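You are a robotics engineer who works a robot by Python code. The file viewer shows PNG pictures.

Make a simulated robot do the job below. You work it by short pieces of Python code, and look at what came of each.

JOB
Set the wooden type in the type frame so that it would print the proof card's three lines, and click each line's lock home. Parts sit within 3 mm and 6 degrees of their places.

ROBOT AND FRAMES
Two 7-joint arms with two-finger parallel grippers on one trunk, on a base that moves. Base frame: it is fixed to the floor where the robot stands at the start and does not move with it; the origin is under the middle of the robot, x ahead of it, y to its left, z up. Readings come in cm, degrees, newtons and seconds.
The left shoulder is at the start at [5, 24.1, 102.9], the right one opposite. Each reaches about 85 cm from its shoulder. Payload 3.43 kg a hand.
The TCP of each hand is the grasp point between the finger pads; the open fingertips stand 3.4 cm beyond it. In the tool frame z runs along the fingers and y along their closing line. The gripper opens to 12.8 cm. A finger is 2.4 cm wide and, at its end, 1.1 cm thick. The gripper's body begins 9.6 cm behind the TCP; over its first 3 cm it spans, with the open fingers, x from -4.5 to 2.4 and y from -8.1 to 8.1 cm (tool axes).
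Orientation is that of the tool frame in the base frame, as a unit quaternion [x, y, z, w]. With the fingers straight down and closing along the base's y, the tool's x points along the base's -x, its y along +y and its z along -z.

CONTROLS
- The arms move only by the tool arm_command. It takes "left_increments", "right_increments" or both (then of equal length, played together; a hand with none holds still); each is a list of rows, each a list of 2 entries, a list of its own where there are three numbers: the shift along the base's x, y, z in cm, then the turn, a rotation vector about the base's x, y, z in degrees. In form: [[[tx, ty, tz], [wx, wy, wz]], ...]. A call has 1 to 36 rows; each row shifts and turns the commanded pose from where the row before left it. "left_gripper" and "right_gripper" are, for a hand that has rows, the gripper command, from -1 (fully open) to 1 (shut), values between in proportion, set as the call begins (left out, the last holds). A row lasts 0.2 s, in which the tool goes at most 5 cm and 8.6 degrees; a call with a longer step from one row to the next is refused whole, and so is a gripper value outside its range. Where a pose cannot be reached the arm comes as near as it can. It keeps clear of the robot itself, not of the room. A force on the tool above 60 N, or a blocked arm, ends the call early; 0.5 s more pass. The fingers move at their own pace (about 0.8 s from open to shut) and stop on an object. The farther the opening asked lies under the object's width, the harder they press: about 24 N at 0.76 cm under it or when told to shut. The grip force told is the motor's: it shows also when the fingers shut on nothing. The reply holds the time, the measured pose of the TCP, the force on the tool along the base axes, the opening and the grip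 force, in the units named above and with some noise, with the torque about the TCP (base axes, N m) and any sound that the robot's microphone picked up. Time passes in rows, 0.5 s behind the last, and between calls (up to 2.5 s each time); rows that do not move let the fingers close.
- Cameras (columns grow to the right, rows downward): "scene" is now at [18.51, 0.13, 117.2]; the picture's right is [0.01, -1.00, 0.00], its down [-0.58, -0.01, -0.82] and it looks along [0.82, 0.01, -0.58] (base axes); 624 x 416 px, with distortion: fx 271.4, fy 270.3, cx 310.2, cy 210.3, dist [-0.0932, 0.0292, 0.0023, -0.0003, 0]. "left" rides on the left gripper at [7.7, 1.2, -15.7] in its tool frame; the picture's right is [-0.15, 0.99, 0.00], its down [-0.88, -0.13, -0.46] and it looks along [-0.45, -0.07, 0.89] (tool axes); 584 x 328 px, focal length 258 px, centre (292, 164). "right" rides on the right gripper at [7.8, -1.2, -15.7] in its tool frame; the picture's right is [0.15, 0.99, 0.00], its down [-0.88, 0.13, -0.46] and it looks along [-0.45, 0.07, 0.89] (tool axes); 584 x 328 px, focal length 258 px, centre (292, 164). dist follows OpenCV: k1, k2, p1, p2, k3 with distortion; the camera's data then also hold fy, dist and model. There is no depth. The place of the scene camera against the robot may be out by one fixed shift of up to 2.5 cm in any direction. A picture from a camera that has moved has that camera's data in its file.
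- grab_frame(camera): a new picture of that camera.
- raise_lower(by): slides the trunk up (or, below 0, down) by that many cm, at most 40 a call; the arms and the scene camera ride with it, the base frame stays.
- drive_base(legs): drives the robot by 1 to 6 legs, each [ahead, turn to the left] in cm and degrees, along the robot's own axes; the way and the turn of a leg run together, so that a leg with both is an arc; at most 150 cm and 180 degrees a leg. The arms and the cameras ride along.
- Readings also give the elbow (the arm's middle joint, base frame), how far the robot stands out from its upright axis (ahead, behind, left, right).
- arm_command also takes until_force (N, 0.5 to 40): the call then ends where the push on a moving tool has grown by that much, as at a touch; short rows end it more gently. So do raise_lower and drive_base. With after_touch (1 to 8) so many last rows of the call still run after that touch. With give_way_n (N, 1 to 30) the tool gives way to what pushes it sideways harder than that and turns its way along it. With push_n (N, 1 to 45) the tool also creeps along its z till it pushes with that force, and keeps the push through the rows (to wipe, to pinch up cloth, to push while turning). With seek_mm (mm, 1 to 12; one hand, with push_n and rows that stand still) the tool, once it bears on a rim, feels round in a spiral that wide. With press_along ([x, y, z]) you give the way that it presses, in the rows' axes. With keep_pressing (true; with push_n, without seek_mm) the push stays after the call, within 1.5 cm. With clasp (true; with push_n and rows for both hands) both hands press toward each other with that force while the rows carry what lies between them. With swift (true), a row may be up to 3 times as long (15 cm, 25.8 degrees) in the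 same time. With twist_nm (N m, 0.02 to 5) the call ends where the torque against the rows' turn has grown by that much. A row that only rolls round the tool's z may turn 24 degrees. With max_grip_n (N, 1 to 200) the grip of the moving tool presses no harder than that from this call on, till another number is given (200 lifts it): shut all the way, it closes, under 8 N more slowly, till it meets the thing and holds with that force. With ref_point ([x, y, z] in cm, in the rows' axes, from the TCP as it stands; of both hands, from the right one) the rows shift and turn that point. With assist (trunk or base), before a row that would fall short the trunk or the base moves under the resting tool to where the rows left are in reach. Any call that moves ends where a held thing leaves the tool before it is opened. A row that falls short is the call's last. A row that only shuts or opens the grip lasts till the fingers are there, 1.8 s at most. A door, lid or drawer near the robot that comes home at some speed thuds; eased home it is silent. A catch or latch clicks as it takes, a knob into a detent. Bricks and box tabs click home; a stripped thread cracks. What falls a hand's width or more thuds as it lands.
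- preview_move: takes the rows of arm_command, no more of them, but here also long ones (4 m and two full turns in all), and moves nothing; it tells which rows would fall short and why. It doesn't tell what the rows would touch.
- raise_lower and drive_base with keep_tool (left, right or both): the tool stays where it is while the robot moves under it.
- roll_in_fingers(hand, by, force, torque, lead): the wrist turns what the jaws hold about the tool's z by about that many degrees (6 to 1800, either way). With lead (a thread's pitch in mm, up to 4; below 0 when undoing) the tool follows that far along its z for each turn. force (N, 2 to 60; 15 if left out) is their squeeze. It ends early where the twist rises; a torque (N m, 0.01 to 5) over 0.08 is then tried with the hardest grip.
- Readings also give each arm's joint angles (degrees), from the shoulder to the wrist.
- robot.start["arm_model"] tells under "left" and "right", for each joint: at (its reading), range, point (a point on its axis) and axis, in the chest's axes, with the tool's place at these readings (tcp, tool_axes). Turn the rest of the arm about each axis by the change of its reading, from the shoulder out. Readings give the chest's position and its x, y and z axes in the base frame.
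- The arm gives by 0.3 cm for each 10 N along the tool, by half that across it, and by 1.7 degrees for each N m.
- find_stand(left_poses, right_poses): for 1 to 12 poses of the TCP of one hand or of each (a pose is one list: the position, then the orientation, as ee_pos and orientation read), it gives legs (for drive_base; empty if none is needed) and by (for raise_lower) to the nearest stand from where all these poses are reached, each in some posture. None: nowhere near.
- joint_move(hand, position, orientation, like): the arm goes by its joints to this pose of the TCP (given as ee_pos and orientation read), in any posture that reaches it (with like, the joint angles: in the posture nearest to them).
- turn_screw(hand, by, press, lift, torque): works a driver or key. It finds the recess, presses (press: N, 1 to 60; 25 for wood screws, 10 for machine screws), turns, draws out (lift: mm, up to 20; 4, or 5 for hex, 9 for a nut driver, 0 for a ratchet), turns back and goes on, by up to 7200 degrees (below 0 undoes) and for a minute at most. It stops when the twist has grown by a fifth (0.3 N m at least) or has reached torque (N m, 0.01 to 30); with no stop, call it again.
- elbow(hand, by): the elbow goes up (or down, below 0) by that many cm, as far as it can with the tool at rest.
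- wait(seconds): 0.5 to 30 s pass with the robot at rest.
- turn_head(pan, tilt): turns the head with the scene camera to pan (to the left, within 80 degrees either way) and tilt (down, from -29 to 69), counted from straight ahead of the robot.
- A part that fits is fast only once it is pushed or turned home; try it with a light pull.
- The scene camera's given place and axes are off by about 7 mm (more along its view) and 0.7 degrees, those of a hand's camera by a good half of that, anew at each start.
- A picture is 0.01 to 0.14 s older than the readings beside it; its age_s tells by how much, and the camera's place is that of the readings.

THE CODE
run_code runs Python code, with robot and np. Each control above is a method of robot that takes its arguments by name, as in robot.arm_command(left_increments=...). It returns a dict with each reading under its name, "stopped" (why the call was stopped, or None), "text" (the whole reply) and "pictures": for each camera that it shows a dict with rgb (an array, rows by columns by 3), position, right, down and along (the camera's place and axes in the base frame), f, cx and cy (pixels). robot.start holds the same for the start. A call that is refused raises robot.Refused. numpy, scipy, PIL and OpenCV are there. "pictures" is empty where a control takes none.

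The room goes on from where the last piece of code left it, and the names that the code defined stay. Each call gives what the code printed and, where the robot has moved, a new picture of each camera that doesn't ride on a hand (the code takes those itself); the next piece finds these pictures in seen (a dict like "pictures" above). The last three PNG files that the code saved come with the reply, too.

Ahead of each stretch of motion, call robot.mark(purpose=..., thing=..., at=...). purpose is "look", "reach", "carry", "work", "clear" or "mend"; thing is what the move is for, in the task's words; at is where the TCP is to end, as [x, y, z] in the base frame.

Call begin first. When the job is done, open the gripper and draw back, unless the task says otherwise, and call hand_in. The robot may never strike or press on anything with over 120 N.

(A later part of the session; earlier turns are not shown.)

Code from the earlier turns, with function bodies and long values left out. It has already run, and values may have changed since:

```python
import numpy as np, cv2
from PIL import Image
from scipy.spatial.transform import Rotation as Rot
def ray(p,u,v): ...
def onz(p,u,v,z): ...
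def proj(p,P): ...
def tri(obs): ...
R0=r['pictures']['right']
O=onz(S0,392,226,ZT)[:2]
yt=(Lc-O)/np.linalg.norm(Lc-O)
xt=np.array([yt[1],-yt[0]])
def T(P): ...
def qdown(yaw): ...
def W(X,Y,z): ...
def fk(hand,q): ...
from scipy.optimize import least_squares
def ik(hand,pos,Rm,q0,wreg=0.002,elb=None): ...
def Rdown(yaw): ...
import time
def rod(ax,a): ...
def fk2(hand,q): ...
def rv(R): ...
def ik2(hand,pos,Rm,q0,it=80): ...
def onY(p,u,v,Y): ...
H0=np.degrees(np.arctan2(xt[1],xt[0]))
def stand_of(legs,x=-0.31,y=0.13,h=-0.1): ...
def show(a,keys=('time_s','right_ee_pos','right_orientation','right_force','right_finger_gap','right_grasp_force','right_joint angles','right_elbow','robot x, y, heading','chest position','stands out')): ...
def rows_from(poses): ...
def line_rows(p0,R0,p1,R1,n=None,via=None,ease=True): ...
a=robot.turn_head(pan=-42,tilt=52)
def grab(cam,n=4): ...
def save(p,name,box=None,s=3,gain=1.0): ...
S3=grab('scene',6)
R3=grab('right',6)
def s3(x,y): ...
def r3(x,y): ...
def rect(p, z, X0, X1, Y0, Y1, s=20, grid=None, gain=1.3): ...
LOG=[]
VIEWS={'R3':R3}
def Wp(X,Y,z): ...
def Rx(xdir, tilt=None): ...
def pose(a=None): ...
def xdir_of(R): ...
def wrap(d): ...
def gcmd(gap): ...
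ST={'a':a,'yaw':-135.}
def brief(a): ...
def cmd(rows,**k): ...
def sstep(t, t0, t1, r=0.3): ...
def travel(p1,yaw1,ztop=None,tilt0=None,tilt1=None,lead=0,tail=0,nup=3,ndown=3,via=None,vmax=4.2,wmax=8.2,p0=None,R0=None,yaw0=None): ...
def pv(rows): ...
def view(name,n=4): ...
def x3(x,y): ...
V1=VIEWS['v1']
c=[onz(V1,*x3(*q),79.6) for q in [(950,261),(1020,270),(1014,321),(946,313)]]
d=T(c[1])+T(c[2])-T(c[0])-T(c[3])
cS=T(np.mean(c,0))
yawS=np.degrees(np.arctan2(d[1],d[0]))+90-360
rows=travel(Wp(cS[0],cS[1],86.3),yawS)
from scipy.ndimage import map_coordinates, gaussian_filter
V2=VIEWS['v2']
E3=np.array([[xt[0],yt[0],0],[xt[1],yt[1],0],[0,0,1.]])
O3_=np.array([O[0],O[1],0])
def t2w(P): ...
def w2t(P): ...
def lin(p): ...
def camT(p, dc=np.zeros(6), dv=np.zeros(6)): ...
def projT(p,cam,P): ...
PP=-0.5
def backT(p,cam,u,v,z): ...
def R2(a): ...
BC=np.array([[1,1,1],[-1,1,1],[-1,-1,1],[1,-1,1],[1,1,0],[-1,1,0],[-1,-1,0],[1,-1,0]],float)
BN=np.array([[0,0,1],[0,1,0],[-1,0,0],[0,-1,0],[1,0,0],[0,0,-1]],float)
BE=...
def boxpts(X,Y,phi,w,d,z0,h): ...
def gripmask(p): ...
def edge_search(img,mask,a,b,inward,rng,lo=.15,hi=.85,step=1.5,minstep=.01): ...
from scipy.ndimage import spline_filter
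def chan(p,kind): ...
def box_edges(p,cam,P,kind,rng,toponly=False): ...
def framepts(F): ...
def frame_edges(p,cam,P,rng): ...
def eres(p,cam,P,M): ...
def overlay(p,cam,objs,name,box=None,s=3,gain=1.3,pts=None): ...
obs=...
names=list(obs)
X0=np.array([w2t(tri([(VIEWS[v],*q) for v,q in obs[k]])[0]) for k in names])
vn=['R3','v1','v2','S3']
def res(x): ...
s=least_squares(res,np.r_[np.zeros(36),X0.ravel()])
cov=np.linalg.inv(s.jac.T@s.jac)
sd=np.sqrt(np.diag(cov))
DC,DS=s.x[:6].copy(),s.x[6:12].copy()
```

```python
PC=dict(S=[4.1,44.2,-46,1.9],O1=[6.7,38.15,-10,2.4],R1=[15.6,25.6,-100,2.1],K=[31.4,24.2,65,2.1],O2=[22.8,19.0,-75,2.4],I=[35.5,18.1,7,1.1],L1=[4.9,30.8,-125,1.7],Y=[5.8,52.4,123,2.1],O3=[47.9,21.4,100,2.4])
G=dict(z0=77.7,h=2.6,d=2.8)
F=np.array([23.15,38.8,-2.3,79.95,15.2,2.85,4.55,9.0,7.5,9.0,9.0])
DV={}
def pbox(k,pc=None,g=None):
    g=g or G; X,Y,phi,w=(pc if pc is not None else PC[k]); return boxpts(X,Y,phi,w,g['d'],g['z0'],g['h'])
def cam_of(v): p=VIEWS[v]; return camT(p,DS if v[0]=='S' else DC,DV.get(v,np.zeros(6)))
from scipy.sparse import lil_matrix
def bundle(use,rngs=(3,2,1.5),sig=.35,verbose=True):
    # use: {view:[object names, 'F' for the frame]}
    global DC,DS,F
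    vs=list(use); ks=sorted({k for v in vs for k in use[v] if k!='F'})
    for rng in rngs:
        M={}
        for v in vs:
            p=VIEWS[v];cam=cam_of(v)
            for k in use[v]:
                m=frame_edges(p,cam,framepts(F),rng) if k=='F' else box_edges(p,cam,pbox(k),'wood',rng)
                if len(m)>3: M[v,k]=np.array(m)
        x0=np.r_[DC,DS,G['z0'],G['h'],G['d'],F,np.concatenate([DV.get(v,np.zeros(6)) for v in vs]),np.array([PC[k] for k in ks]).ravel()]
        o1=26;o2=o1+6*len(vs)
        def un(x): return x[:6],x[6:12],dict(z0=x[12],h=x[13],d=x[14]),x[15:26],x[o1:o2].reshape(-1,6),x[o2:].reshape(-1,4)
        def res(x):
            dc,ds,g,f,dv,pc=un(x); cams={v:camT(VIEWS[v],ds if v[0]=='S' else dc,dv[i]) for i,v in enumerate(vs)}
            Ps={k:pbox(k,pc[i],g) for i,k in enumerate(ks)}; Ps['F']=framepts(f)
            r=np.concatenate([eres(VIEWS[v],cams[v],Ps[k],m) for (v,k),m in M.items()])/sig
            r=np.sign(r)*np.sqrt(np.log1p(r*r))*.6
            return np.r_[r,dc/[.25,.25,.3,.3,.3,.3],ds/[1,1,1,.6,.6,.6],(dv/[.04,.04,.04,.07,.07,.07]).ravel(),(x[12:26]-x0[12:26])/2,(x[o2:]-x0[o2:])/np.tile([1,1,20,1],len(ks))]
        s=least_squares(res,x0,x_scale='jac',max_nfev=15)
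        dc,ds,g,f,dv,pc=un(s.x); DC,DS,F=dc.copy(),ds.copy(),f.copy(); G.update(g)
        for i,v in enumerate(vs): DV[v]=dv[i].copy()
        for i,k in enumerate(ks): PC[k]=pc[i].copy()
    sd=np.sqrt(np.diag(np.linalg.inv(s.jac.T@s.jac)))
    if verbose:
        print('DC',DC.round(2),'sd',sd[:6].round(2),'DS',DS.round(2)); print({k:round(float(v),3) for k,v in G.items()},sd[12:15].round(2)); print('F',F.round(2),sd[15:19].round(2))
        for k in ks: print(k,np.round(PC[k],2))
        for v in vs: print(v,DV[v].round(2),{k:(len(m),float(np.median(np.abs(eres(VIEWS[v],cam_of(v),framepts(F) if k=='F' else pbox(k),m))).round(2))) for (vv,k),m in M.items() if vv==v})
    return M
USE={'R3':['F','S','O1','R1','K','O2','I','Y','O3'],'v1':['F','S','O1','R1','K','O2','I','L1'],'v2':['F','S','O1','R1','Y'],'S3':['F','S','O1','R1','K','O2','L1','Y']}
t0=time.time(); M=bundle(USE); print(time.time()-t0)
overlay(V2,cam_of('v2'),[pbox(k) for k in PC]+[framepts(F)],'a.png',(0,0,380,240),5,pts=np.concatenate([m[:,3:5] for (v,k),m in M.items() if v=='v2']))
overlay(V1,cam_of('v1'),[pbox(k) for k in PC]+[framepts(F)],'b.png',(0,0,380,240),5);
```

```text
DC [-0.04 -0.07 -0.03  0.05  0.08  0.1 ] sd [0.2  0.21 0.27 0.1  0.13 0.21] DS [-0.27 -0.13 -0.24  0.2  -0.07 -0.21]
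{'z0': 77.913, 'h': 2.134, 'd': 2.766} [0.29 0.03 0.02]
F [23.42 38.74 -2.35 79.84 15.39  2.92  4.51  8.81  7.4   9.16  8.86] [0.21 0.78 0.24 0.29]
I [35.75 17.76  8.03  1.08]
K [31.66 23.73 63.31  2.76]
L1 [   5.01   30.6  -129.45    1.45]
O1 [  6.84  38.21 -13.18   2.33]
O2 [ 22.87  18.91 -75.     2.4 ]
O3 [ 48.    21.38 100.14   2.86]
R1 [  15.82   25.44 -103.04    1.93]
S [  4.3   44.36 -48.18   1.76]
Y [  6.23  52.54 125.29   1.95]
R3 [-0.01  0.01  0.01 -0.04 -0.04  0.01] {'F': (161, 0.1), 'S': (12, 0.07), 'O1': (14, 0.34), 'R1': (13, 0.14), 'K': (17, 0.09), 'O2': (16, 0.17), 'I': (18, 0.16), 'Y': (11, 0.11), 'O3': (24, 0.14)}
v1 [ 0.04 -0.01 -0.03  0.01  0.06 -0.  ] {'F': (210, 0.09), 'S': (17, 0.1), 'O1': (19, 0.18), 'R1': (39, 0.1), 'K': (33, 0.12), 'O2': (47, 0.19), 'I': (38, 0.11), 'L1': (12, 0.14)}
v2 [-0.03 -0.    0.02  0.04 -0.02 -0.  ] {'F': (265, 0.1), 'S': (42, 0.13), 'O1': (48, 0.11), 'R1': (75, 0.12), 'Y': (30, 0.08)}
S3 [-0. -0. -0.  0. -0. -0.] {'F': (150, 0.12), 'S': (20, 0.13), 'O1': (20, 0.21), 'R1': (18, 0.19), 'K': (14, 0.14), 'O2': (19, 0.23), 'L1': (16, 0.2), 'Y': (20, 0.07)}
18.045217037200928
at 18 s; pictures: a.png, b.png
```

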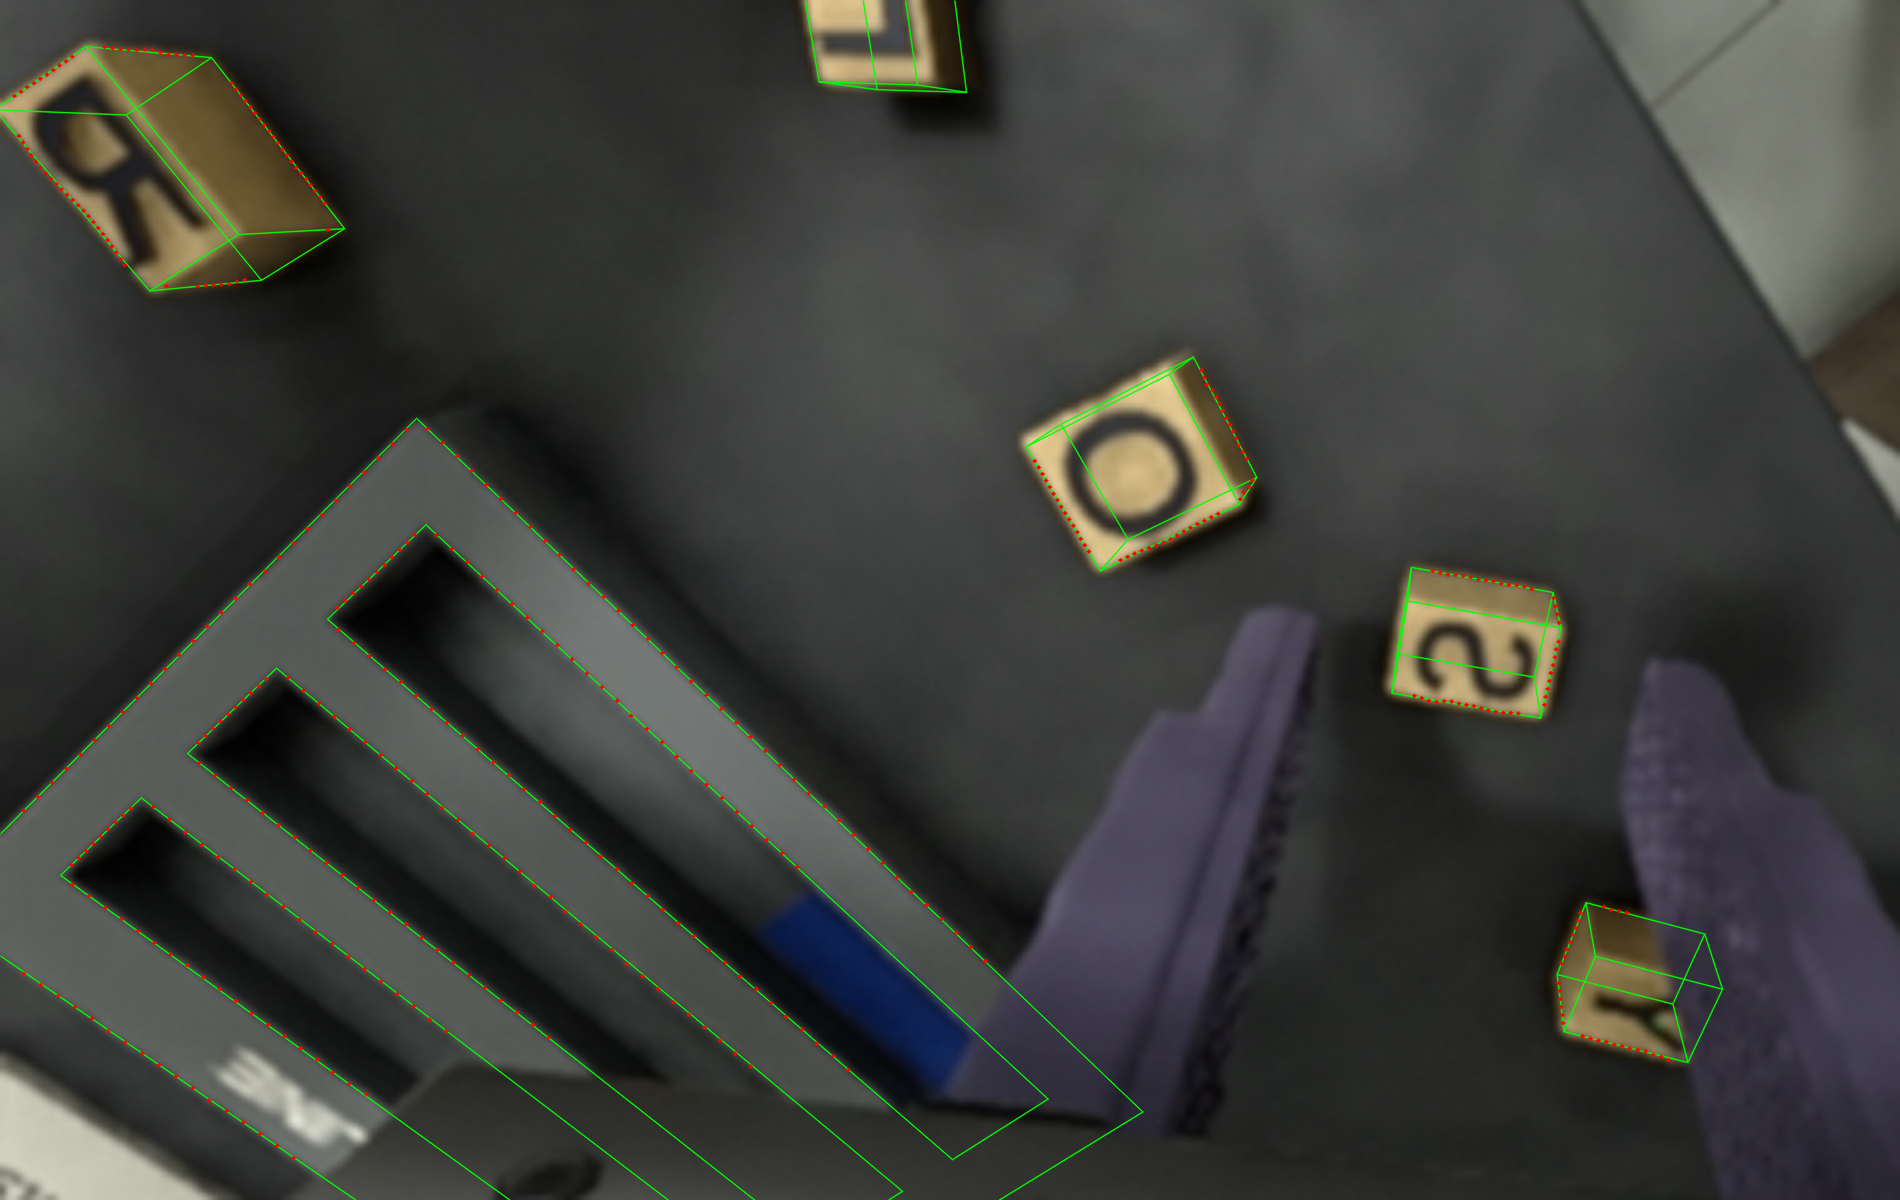

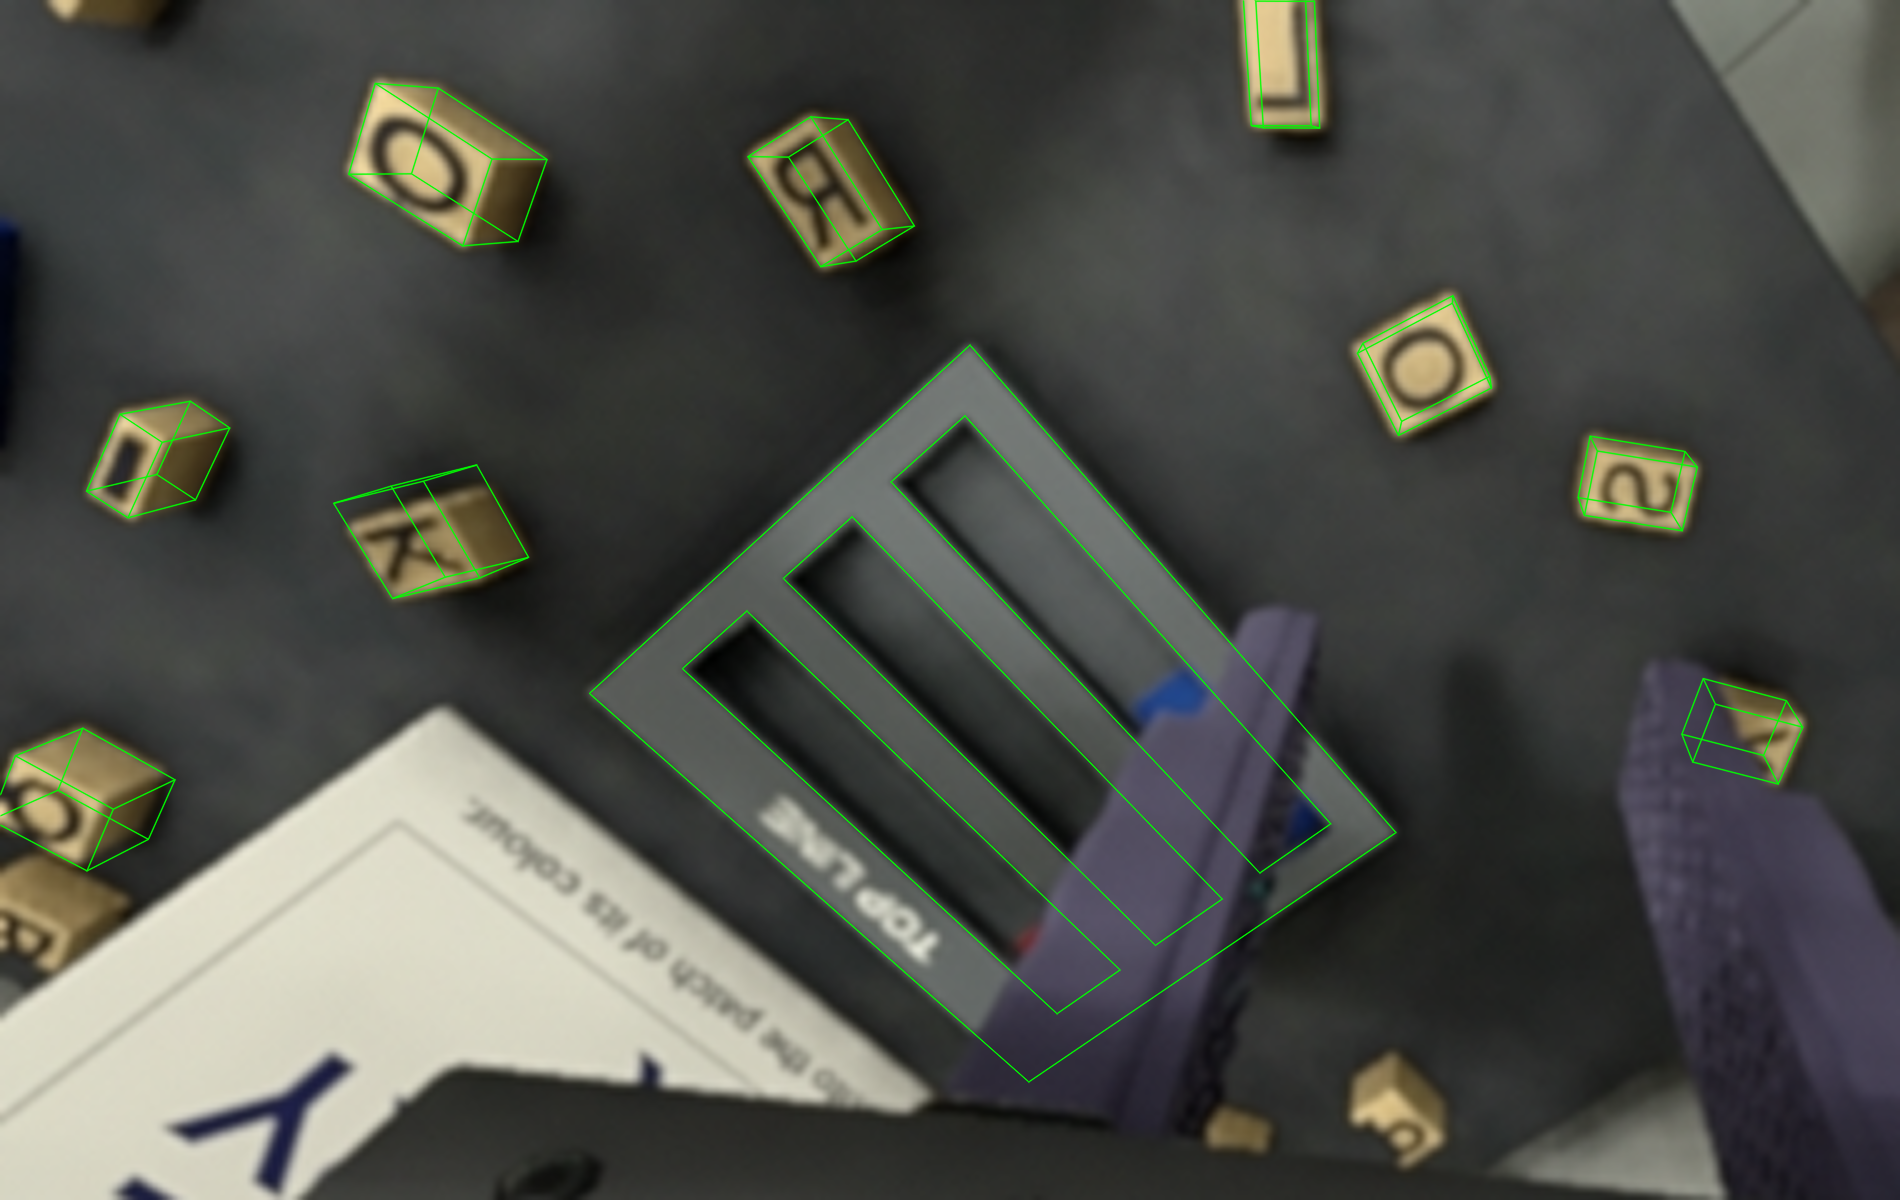

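```python
def gripmask(p):
    rgb=np.asarray(p['rgb'],np.float32); m=np.zeros(rgb.shape[:2],np.uint8)
    if p.get('dist') is not None: return m>0
    g=gaussian_filter(rgb,(1,1,0)); pur=((g[...,2]>g[...,1]*1.13+2)&(g[...,0]>g[...,1]*1.02)&(g[...,0]<g[...,2]*1.05)).astype(np.uint8)
    pur=cv2.morphologyEx(pur,cv2.MORPH_OPEN,np.ones((5,5),np.uint8))
    n,lab,st,_=cv2.connectedComponentsWithStats(pur)
    for i in range(1,n):
        if st[i,4]>500: m[lab==i]=1
    cv2.fillPoly(m,[np.array([(0,280),(28,266),(88,211),(510,255),(584,325),(584,328),(0,328)],np.int32)],1)
    return cv2.dilate(m,np.ones((7,7),np.uint8))>0
for p in VIEWS.values(): p.pop('mask',None); p.pop('fmask',None)
def toF(P): return (np.asarray(P)-[F[0],F[1],0])@R2(F[2])
def fromF(P): return np.asarray(P)@R2(F[2]).T+[F[0],F[1],0]
cam=cam_of('v2')
for z in(78.3,78.5,78.6,78.7,78.9):
    print(z,toF(backT(V2,cam,760.5/5-.5,932.5/5-.5,z)).round(2),toF(backT(V2,cam,815.5/5-.5,891.5/5-.5,z)).round(2),'R3',toF(backT(R3,cam_of('R3'),*r3(1205,432),z)).round(2),toF(backT(R3,cam_of('R3'),*r3(1246,404),z)).round(2),'S3',toF(backT(S3,cam_of('S3'),*s3(809,642),z)).round(2))
print('wall a',-F[6]+F[5]/2)
def crop(p,box,s,gain=1.8): return cv2.resize(np.clip(np.asarray(p['rgb'])[box[1]:box[3],box[0]:box[2]]*gain,0,255).astype(np.uint8),None,fx=s,fy=s,interpolation=cv2.INTER_CUBIC)
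Image.fromarray(np.vstack([np.hstack([crop(R3,(180,105,230,165),10),crop(R3,(360,125,410,185),10)]),np.hstack([crop(V2,(230,110,280,170),10),crop(V2,(315,120,365,180),10)])])).save('a.png')
Image.fromarray(rect(V2,80.3,1.5,7,41.5,47,120)).save('b.png')
```

```text
78.3 [-2.86  1.43 78.3 ] [-4.61  1.42 78.3 ] R3 [-3.13  1.4  78.3 ] [-5.56  1.44 78.3 ] S3 [-3.09  1.41 78.3 ]
78.5 [-3.04  1.4  78.5 ] [-4.77  1.4  78.5 ] R3 [-3.17  1.38 78.5 ] [-5.59  1.42 78.5 ] S3 [-3.24  1.36 78.5 ]
78.6 [-3.13  1.39 78.6 ] [-4.85  1.38 78.6 ] R3 [-3.19  1.37 78.6 ] [-5.61  1.4  78.6 ] S3 [-3.31  1.34 78.6 ]
78.7 [-3.21  1.38 78.7 ] [-4.93  1.37 78.7 ] R3 [-3.21  1.35 78.7 ] [-5.62  1.39 78.7 ] S3 [-3.38  1.32 78.7 ]
78.9 [-3.39  1.35 78.9 ] [-5.09  1.34 78.9 ] R3 [-3.25  1.33 78.9 ] [-5.65  1.37 78.9 ] S3 [-3.53  1.27 78.9 ]
wall a -3.0519417611121815
at 18 s; pictures: a.png, b.png
```

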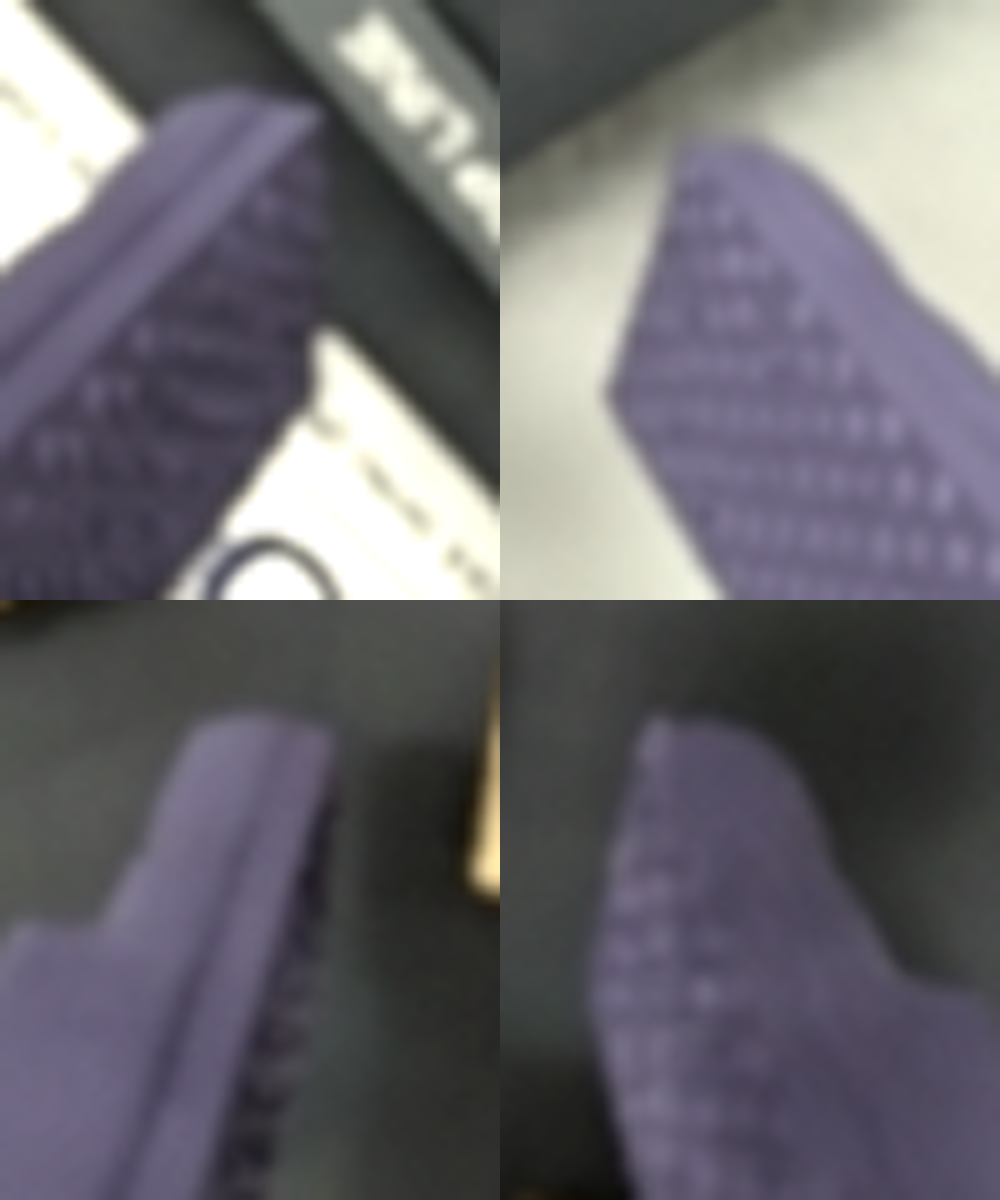

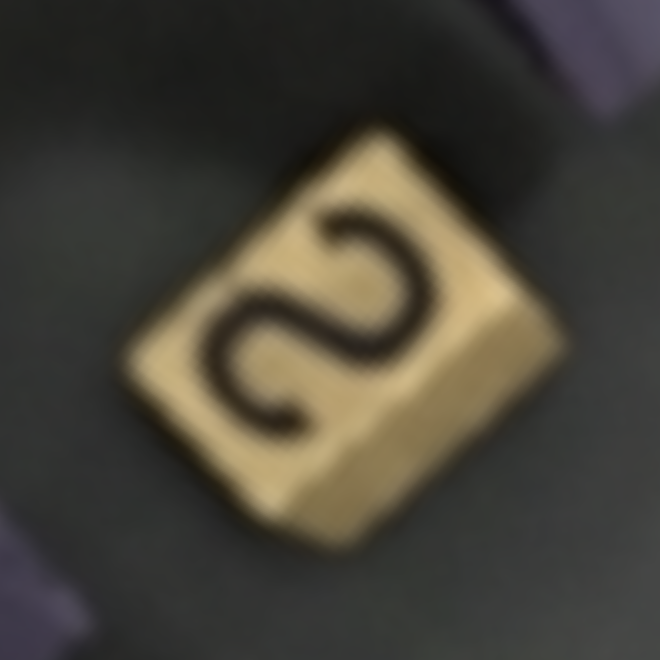

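```python
# nominal camera in the tool frame from the readings
def camtool(p):
    pos,R=pose(p['a']); Rc=np.stack([p['right'],p['down'],p['along']],1)
    return R.T@(p['position']-pos),R.T@Rc
for v in('R3','v1','v2'): c,Rc=camtool(VIEWS[v]); print(c.round(3),Rc.round(4).T.tolist())
CT=np.mean([camtool(VIEWS[v])[0] for v in('v1','v2','R3')],0); U,_,Vt=np.linalg.svd(np.mean([camtool(VIEWS[v])[1] for v in('v1','v2','R3')],0)); RT=U@Vt
def cam_in_tool(dc): return CT+RT@dc[:3],RT@cv2.Rodrigues(np.radians(dc[3:]))[0]
FOBS=[(1,-12.79/2,211.7,114.9),(-1,-12.79/2,210.9,145),(1,12.79/2,377.3,139),(-1,12.79/2,370.2,163.8),(1,-2.5,263.1,122.7),(1,2.5,329.2,131.2),(-1,2.5,323.5,157.5)]
def fres(dc,aa,e,zt=3.4):
    cam=cam_in_tool(dc); return np.concatenate([projT(V2,cam,[sx*aa,y+np.sign(y)*e,zt])[0]-[u,v] for sx,y,u,v in FOBS])
print(fres(DC,1.2,0).round(1))
s=least_squares(lambda x:np.r_[fres(x[:6],x[6],x[7])/.5,(x[:6]-DC)/[.25,.25,.3,.1,.13,.2],(x[6]-1.2)/.2,x[7]/.03],np.r_[DC,1.2,0]); print(s.x.round(3),fres(s.x[:6],*s.x[6:]).round(1),np.sqrt(np.diag(np.linalg.inv(s.jac.T@s.jac))).round(2))
```

```text
[  7.627  -1.051 -15.645] [[0.1475, 0.989, 0.0021], [-0.8804, 0.1321, -0.4553], [-0.4506, 0.0653, 0.8903]]
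[  7.523  -1.248 -15.625] [[0.1475, 0.9891, 0.0011], [-0.8809, 0.1319, -0.4545], [-0.4497, 0.0661, 0.8907]]
[  7.576  -1.121 -15.61 ] [[0.1462, 0.9892, -0.0009], [-0.8806, 0.1298, -0.4558], [-0.4507, 0.0674, 0.8901]]
[-1.   0.5 -0.4 -0.6 -3.  -0.6 -4.3  1.3 -1.1 -0.1 -3.3  0.4 -3.6  1.5]
[-0.222 -0.062  0.255  0.051  0.068  0.323  1.15   0.031] [-0.3  0.6  0.4 -1.3  0.6 -0.7 -0.5  0.4  0.3 -0.1 -0.2  0.4 -0.4  0.7] [0.05 0.04 0.1  0.1  0.13 0.13 0.02 0.02]
at 18 s; pictures: none, as the robot has not moved
```

```python
for i in range(5):
    g=robot.grab_frame(camera='right'); p=g['pictures']['right']; print(p['position'],p['right'],p['along'],p['age_s'])
print(V2['position'],V2['right'],V2['along'])
r0=dict(R0);r0['a']=robot.start;print(camtool(r0)[0])
import inspect
FA=[1.15,0.03]
src='''
def bundle(use,rngs=(2,1.5),sig=.35,verbose=True):
    global DC,DS,F
    vs=list(use); ks=sorted({k for v in vs for k in use[v] if k!='F'})
    for rng in rngs:
        M={}
        for v in vs:
            p=VIEWS[v];cam=cam_of(v)
            for k in use[v]:
                m=frame_edges(p,cam,framepts(F),rng) if k=='F' else box_edges(p,cam,pbox(k),'wood',rng)
                if len(m)>3: M[v,k]=np.array(m)
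        x0=np.r_[DC,DS,G['z0'],G['h'],G['d'],F,np.concatenate([DV.get(v,np.zeros(6)) for v in vs]),np.array([PC[k] for k in ks]).ravel()]
        o1=26;o2=o1+6*len(vs)
        def un(x): return x[:6],x[6:12],dict(z0=x[12],h=x[13],d=x[14]),x[15:26],x[o1:o2].reshape(-1,6),x[o2:].reshape(-1,4)
        def res(x):
            dc,ds,g,f,dv,pc=un(x); cams={v:camT(VIEWS[v],ds if v[0]=='S' else dc,dv[i]) for i,v in enumerate(vs)}
            Ps={k:pbox(k,pc[i],g) for i,k in enumerate(ks)}; Ps['F']=framepts(f)
            r=np.concatenate([eres(VIEWS[v],cams[v],Ps[k],m) for (v,k),m in M.items()])/sig
            r=r*np.sqrt(np.log1p(r*r+1e-9)/(r*r+1e-9))*.6
            return np.r_[r,fres(dc,*FA)/.8,dc/[.25,.25,.3,.3,.3,.3],ds/[1,1,1,.6,.6,.6],(dv/[.05,.05,.05,.07,.07,.07]).ravel(),(x[12:26]-x0[12:26])/2,(f[9]-f[10])/.02,(x[o2:]-x0[o2:])/np.tile([1,1,20,.3],len(ks))]
        s=least_squares(res,x0,x_scale='jac',max_nfev=10)
        dc,ds,g,f,dv,pc=un(s.x); DC,DS,F=dc.copy(),ds.copy(),f.copy(); G.update(g)
        for i,v in enumerate(vs): DV[v]=dv[i].copy()
        for i,k in enumerate(ks): PC[k]=pc[i].copy()
    sd=np.sqrt(np.diag(np.linalg.inv(s.jac.T@s.jac)))
    if verbose:
        print('DC',DC.round(2),'sd',sd[:6].round(2),'DS',DS.round(2)); print({k:round(float(v),3) for k,v in G.items()},sd[12:15].round(2)); print('F',F.round(2),sd[15:19].round(2))
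        for k in ks: print(k,np.round(PC[k],2))
        for v in vs: print(v,DV[v].round(2),{k:(len(m),float(np.median(np.abs(eres(VIEWS[v],cam_of(v),framepts(F) if k=='F' else pbox(k),m))).round(2))) for (vv,k),m in M.items() if vv==v})
    return M
'''
exec(src)
PC['K']=np.array([31.4,23.9,63,2.0]);PC['O3']=np.array([48,21.4,100,2.35])
M=bundle(USE,rngs=(2.5,2,1.5))
```

```text
[ 83.71  16.26 102.06] [-5.361e-01  8.441e-01 -3.000e-04] [ 0.3829  0.2429 -0.8913] 0.029
[ 83.71  16.26 102.06] [-5.361e-01  8.441e-01 -3.000e-04] [ 0.3829  0.2429 -0.8913] 0.029
[ 83.71  16.26 102.06] [-5.361e-01  8.441e-01 -3.000e-04] [ 0.3829  0.2429 -0.8913] 0.029
[ 83.71  16.26 102.06] [-5.361e-01  8.441e-01 -3.000e-04] [ 0.3829  0.2429 -0.8913] 0.029
[ 83.71  16.26 102.06] [-5.361e-01  8.441e-01 -3.000e-04] [ 0.3829  0.2429 -0.8913] 0.029
[ 83.71  16.26 102.06] [-5.361e-01  8.441e-01 -3.000e-04] [ 0.3829  0.2429 -0.8913]
[  7.65798468  -1.01531798 -15.56      ]
DC [-0.19 -0.05  0.24  0.08 -0.02  0.27] sd [0.05 0.04 0.09 0.11 0.11 0.16] DS [-0.27 -0.17  0.07  0.16 -0.   -0.05]
{'z0': 77.691, 'h': 2.131, 'd': 2.766} [0.14 0.03 0.02]
F [23.63 38.82 -2.54 79.61 15.68  2.92  4.51  8.81  7.4   9.01  9.01] [0.08 0.08 0.19 0.13]
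I [35.88 17.64  7.84  1.08]
K [31.5  23.79 63.91  2.06]
L1 [   5.36   30.47 -129.08    1.02]
O1 [  7.03  38.15 -13.4    2.42]
O2 [ 23.01  18.83 -75.17   2.4 ]
O3 [48.14 21.22 99.95  2.86]
R1 [  15.98   25.4  -103.23    1.93]
S [  4.52  44.35 -48.35   1.76]
Y [  6.48  52.52 125.06   1.94]
R3 [-0.02  0.01  0.01 -0.03 -0.04  0.01] {'F': (159, 0.1), 'S': (12, 0.08), 'O1': (13, 0.35), 'R1': (13, 0.15), 'K': (10, 0.09), 'O2': (16, 0.16), 'I': (18, 0.16), 'Y': (11, 0.12), 'O3': (24, 0.13)}
v1 [ 0.05 -0.01 -0.04  0.    0.06 -0.  ] {'F': (208, 0.09), 'S': (17, 0.1), 'O1': (19, 0.17), 'R1': (39, 0.1), 'K': (25, 0.15), 'O2': (47, 0.19), 'I': (38, 0.11), 'L1': (13, 0.09)}
v2 [-0.04  0.    0.02  0.03 -0.02 -0.  ] {'F': (263, 0.09), 'S': (42, 0.13), 'O1': (49, 0.1), 'R1': (75, 0.12), 'Y': (28, 0.07)}
S3 [-0. -0.  0.  0. -0. -0.] {'F': (148, 0.12), 'S': (19, 0.13), 'O1': (21, 0.18), 'R1': (18, 0.19), 'K': (14, 0.17), 'O2': (19, 0.19), 'L1': (23, 0.18), 'Y': (20, 0.09)}
at 18 s; pictures: none, as the robot has not moved
```

```python
CT=np.mean([camtool(VIEWS[v])[0] for v in('v1','v2','R3')],0)
def tool_from(p,dv=np.zeros(6)):
    # TCP pose in the table frame from the camera's pose
    c,Rc=camT(p,DC,dv); ct,rt=cam_in_tool(DC); R=Rc@rt.T; return c-R@ct,R
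def RxT(xdir,tilt=None):
    R=E3.T@Rx(xdir); return R if tilt is None else Rot.from_rotvec(np.radians(tilt)).as_matrix()@R
def rel_rows(p0,R0,wps,ns):
    # rows from table-frame pose (p0,R0) through waypoints [(p,R)], ns rows each (eased)
    poses=[(t2w(p0),E3@R0)]
    for (p1,R1),n in zip(wps,ns):
        pa,Ra=poses[-1]; pb=t2w(p1); w=rv(E3@R1@Ra.T)
        for k in range(1,n+1):
            s=k/n; poses.append((pa+(pb-pa)*s,Rot.from_rotvec(w*s).as_matrix()@Ra))
    return rows_from(poses)
STILL=[[0,0,0],[0,0,0]]
GD=0.7
def zgrip(): return G['z0']+G['h']-GD+3.4
p0,R0_=tool_from(V2,DV['v2']); print(p0.round(2),np.degrees(np.arctan2(R0_[1,0],R0_[0,0])))
X,Y,phi,w=PC['S']; Rg=RxT(phi-90); pg=np.array([X,Y,zgrip()]); print(pg)
rows=rel_rows(p0,R0_,[(pg+[0,0,2.2],Rg),(pg+[0,0,.5],Rg),(pg,Rg)],[1,1,1])
cmd(rows); v=view('g0',2); print(tool_from(v)[0].round(2))
overlay(v,cam_of('g0'),[pbox('S')],'a.png',(230,90,360,190),8)
cmd([STILL],right_gripper=gcmd(2.0)); v=view('g1',2); print(tool_from(v)[0].round(2))
overlay(v,cam_of('g1'),[pbox('S')],'b.png',(230,90,360,190),8);
```

```text
[ 4.35 44.02 86.4 ] -136.2991298902256
[ 4.52006204 44.34913197 82.52194349]
t=19.4 stop=None T=[ 4.63 44.47] z=82.49 xdir=-138.4 lean=0.4 F=[-0.3, 0.1, -0.8] M=[0.0, 0.0, 0.0] gap=5.0 grip=0.1 q=[87.1, 31.5, -109.0, 108.0, -98.9, 71.5, -98.3] elb=[19. 20.],116
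  >> right joints allow a turn about the tool's z of: [270.0, -70.0]
[ 4.56 44.36 82.52]
t=20.7 stop=None T=[ 4.64 44.47] z=82.48 xdir=-138.4 lean=0.4 F=[0.3, -0.1, 0.1] M=[-0.01, 0.01, 0.02] gap=2.7 grip=24.0 q=[87.1, 31.5, -109.0, 108.0, -98.9, 71.5, -98.3] elb=[19. 20.],116
  >> left_mean force: [-0.19, 0.04, 0.22]
  >> right_mean force: [-0.05, 0.17, -0.01]
  >> right joints allow a turn about the tool's z of: [270.0, -70.0]
[ 4.57 44.37 82.52]
at 21 s; pictures: scene, a.png, b.png
```

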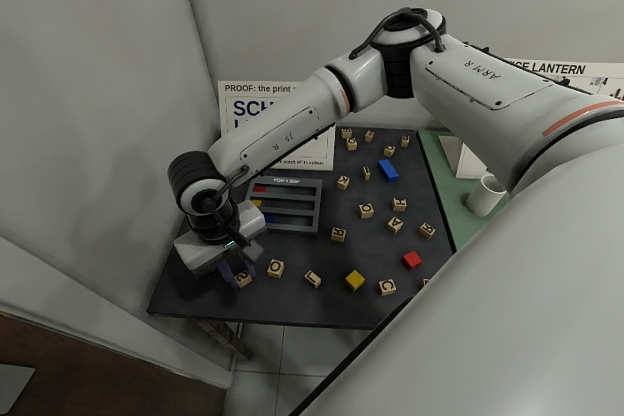

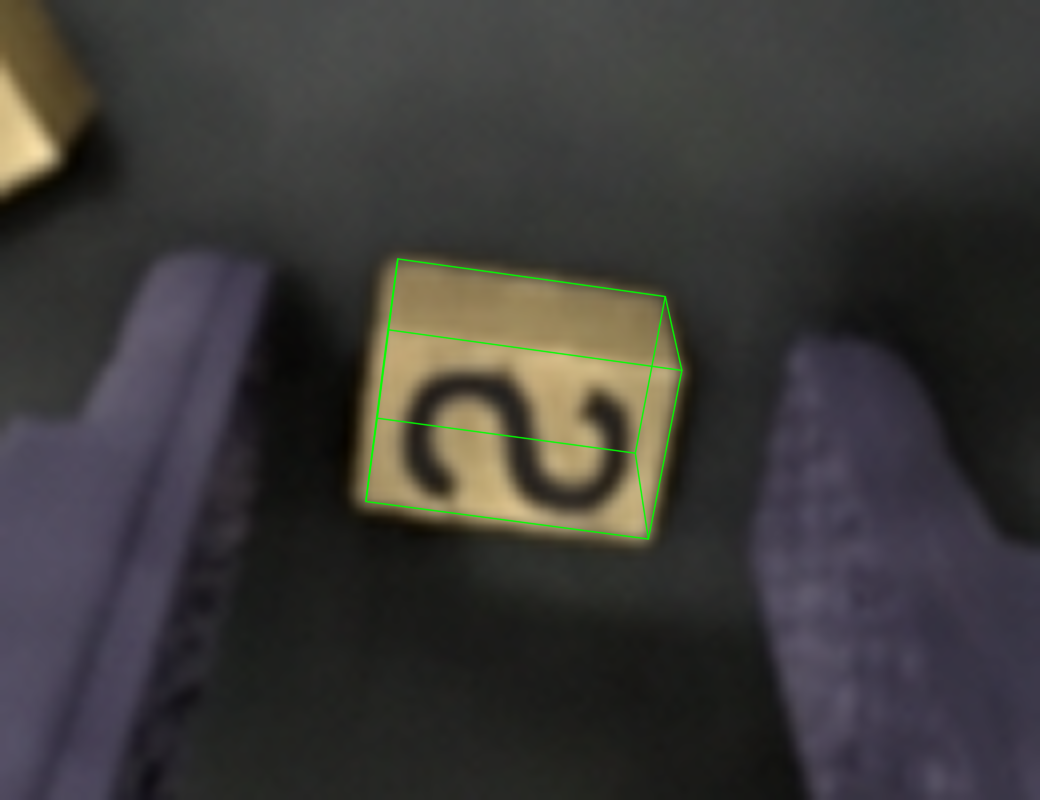

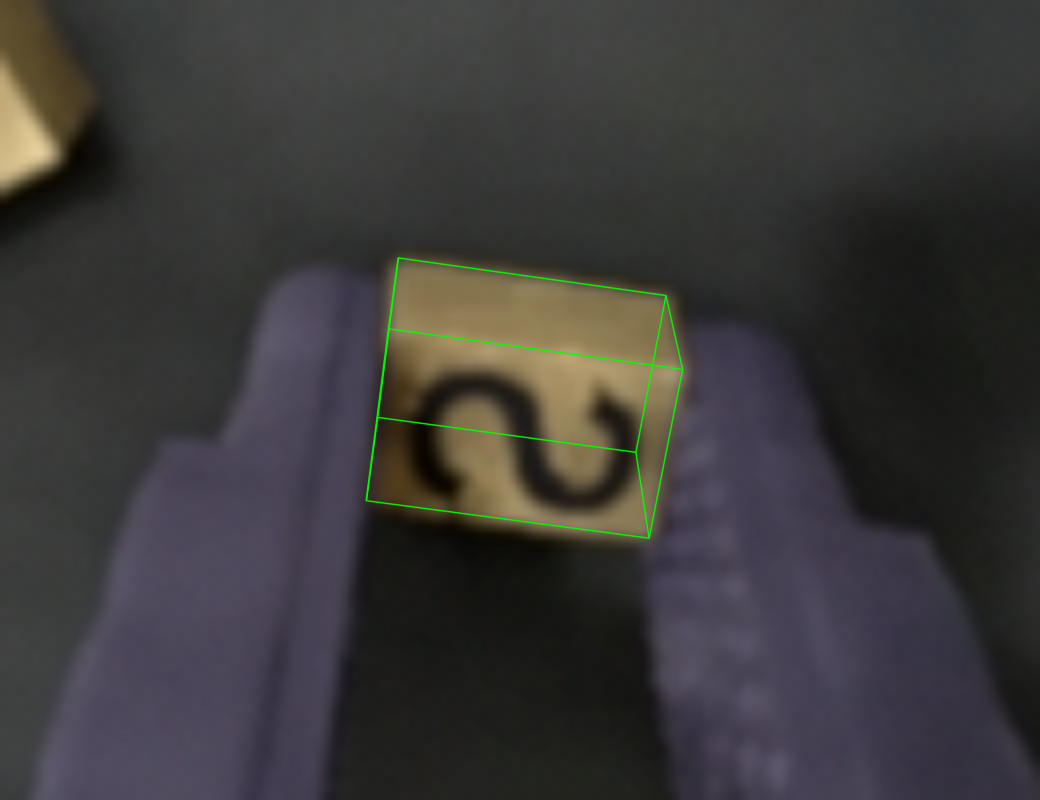

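```python
ZFLOOR=F[3]-1.3
def slotpos(line,b,z): return fromF([(2-line)*F[6],b,z])
tgt=slotpos(1,-F[4]/2+1.8/2+0.3,85.8)
rows=travel(t2w(tgt),-270+F[2],ztop=86.6,lead=2,tail=0,nup=4,ndown=3)
if pv(rows):
    robot.mark(purpose='carry',thing='type S to the top line',at=t2w(slotpos(1,-F[4]/2+.95,83.1)).round(1).tolist())
    cmd(rows); v=view('h1'); print(tgt,tool_from(v)[0].round(2))
    overlay(v,cam_of('h1'),[framepts(F)],'a.png',(100,0,484,230),5); save(v,'b.png',(200,40,400,200),8,1.5)
```

```text
preview 21 every row is in reach
t=25.3 stop=None T=[27.95 31.84] z=85.77 xdir=-272.6 lean=0.7 F=[0.2, 0.8, 0.8] M=[0.01, -0.01, -0.02] gap=2.7 grip=23.7 q=[89.5, 60.6, -104.9, 92.6, -91.5, 75.1, -9.9] elb=[19.  4.],117
  >> right joints allow a turn about the tool's z of: [180.0, -160.0]
[27.84717274 31.98158363 85.8       ] [27.93 32.08 85.68]
at 25 s; pictures: scene, a.png, b.png
```

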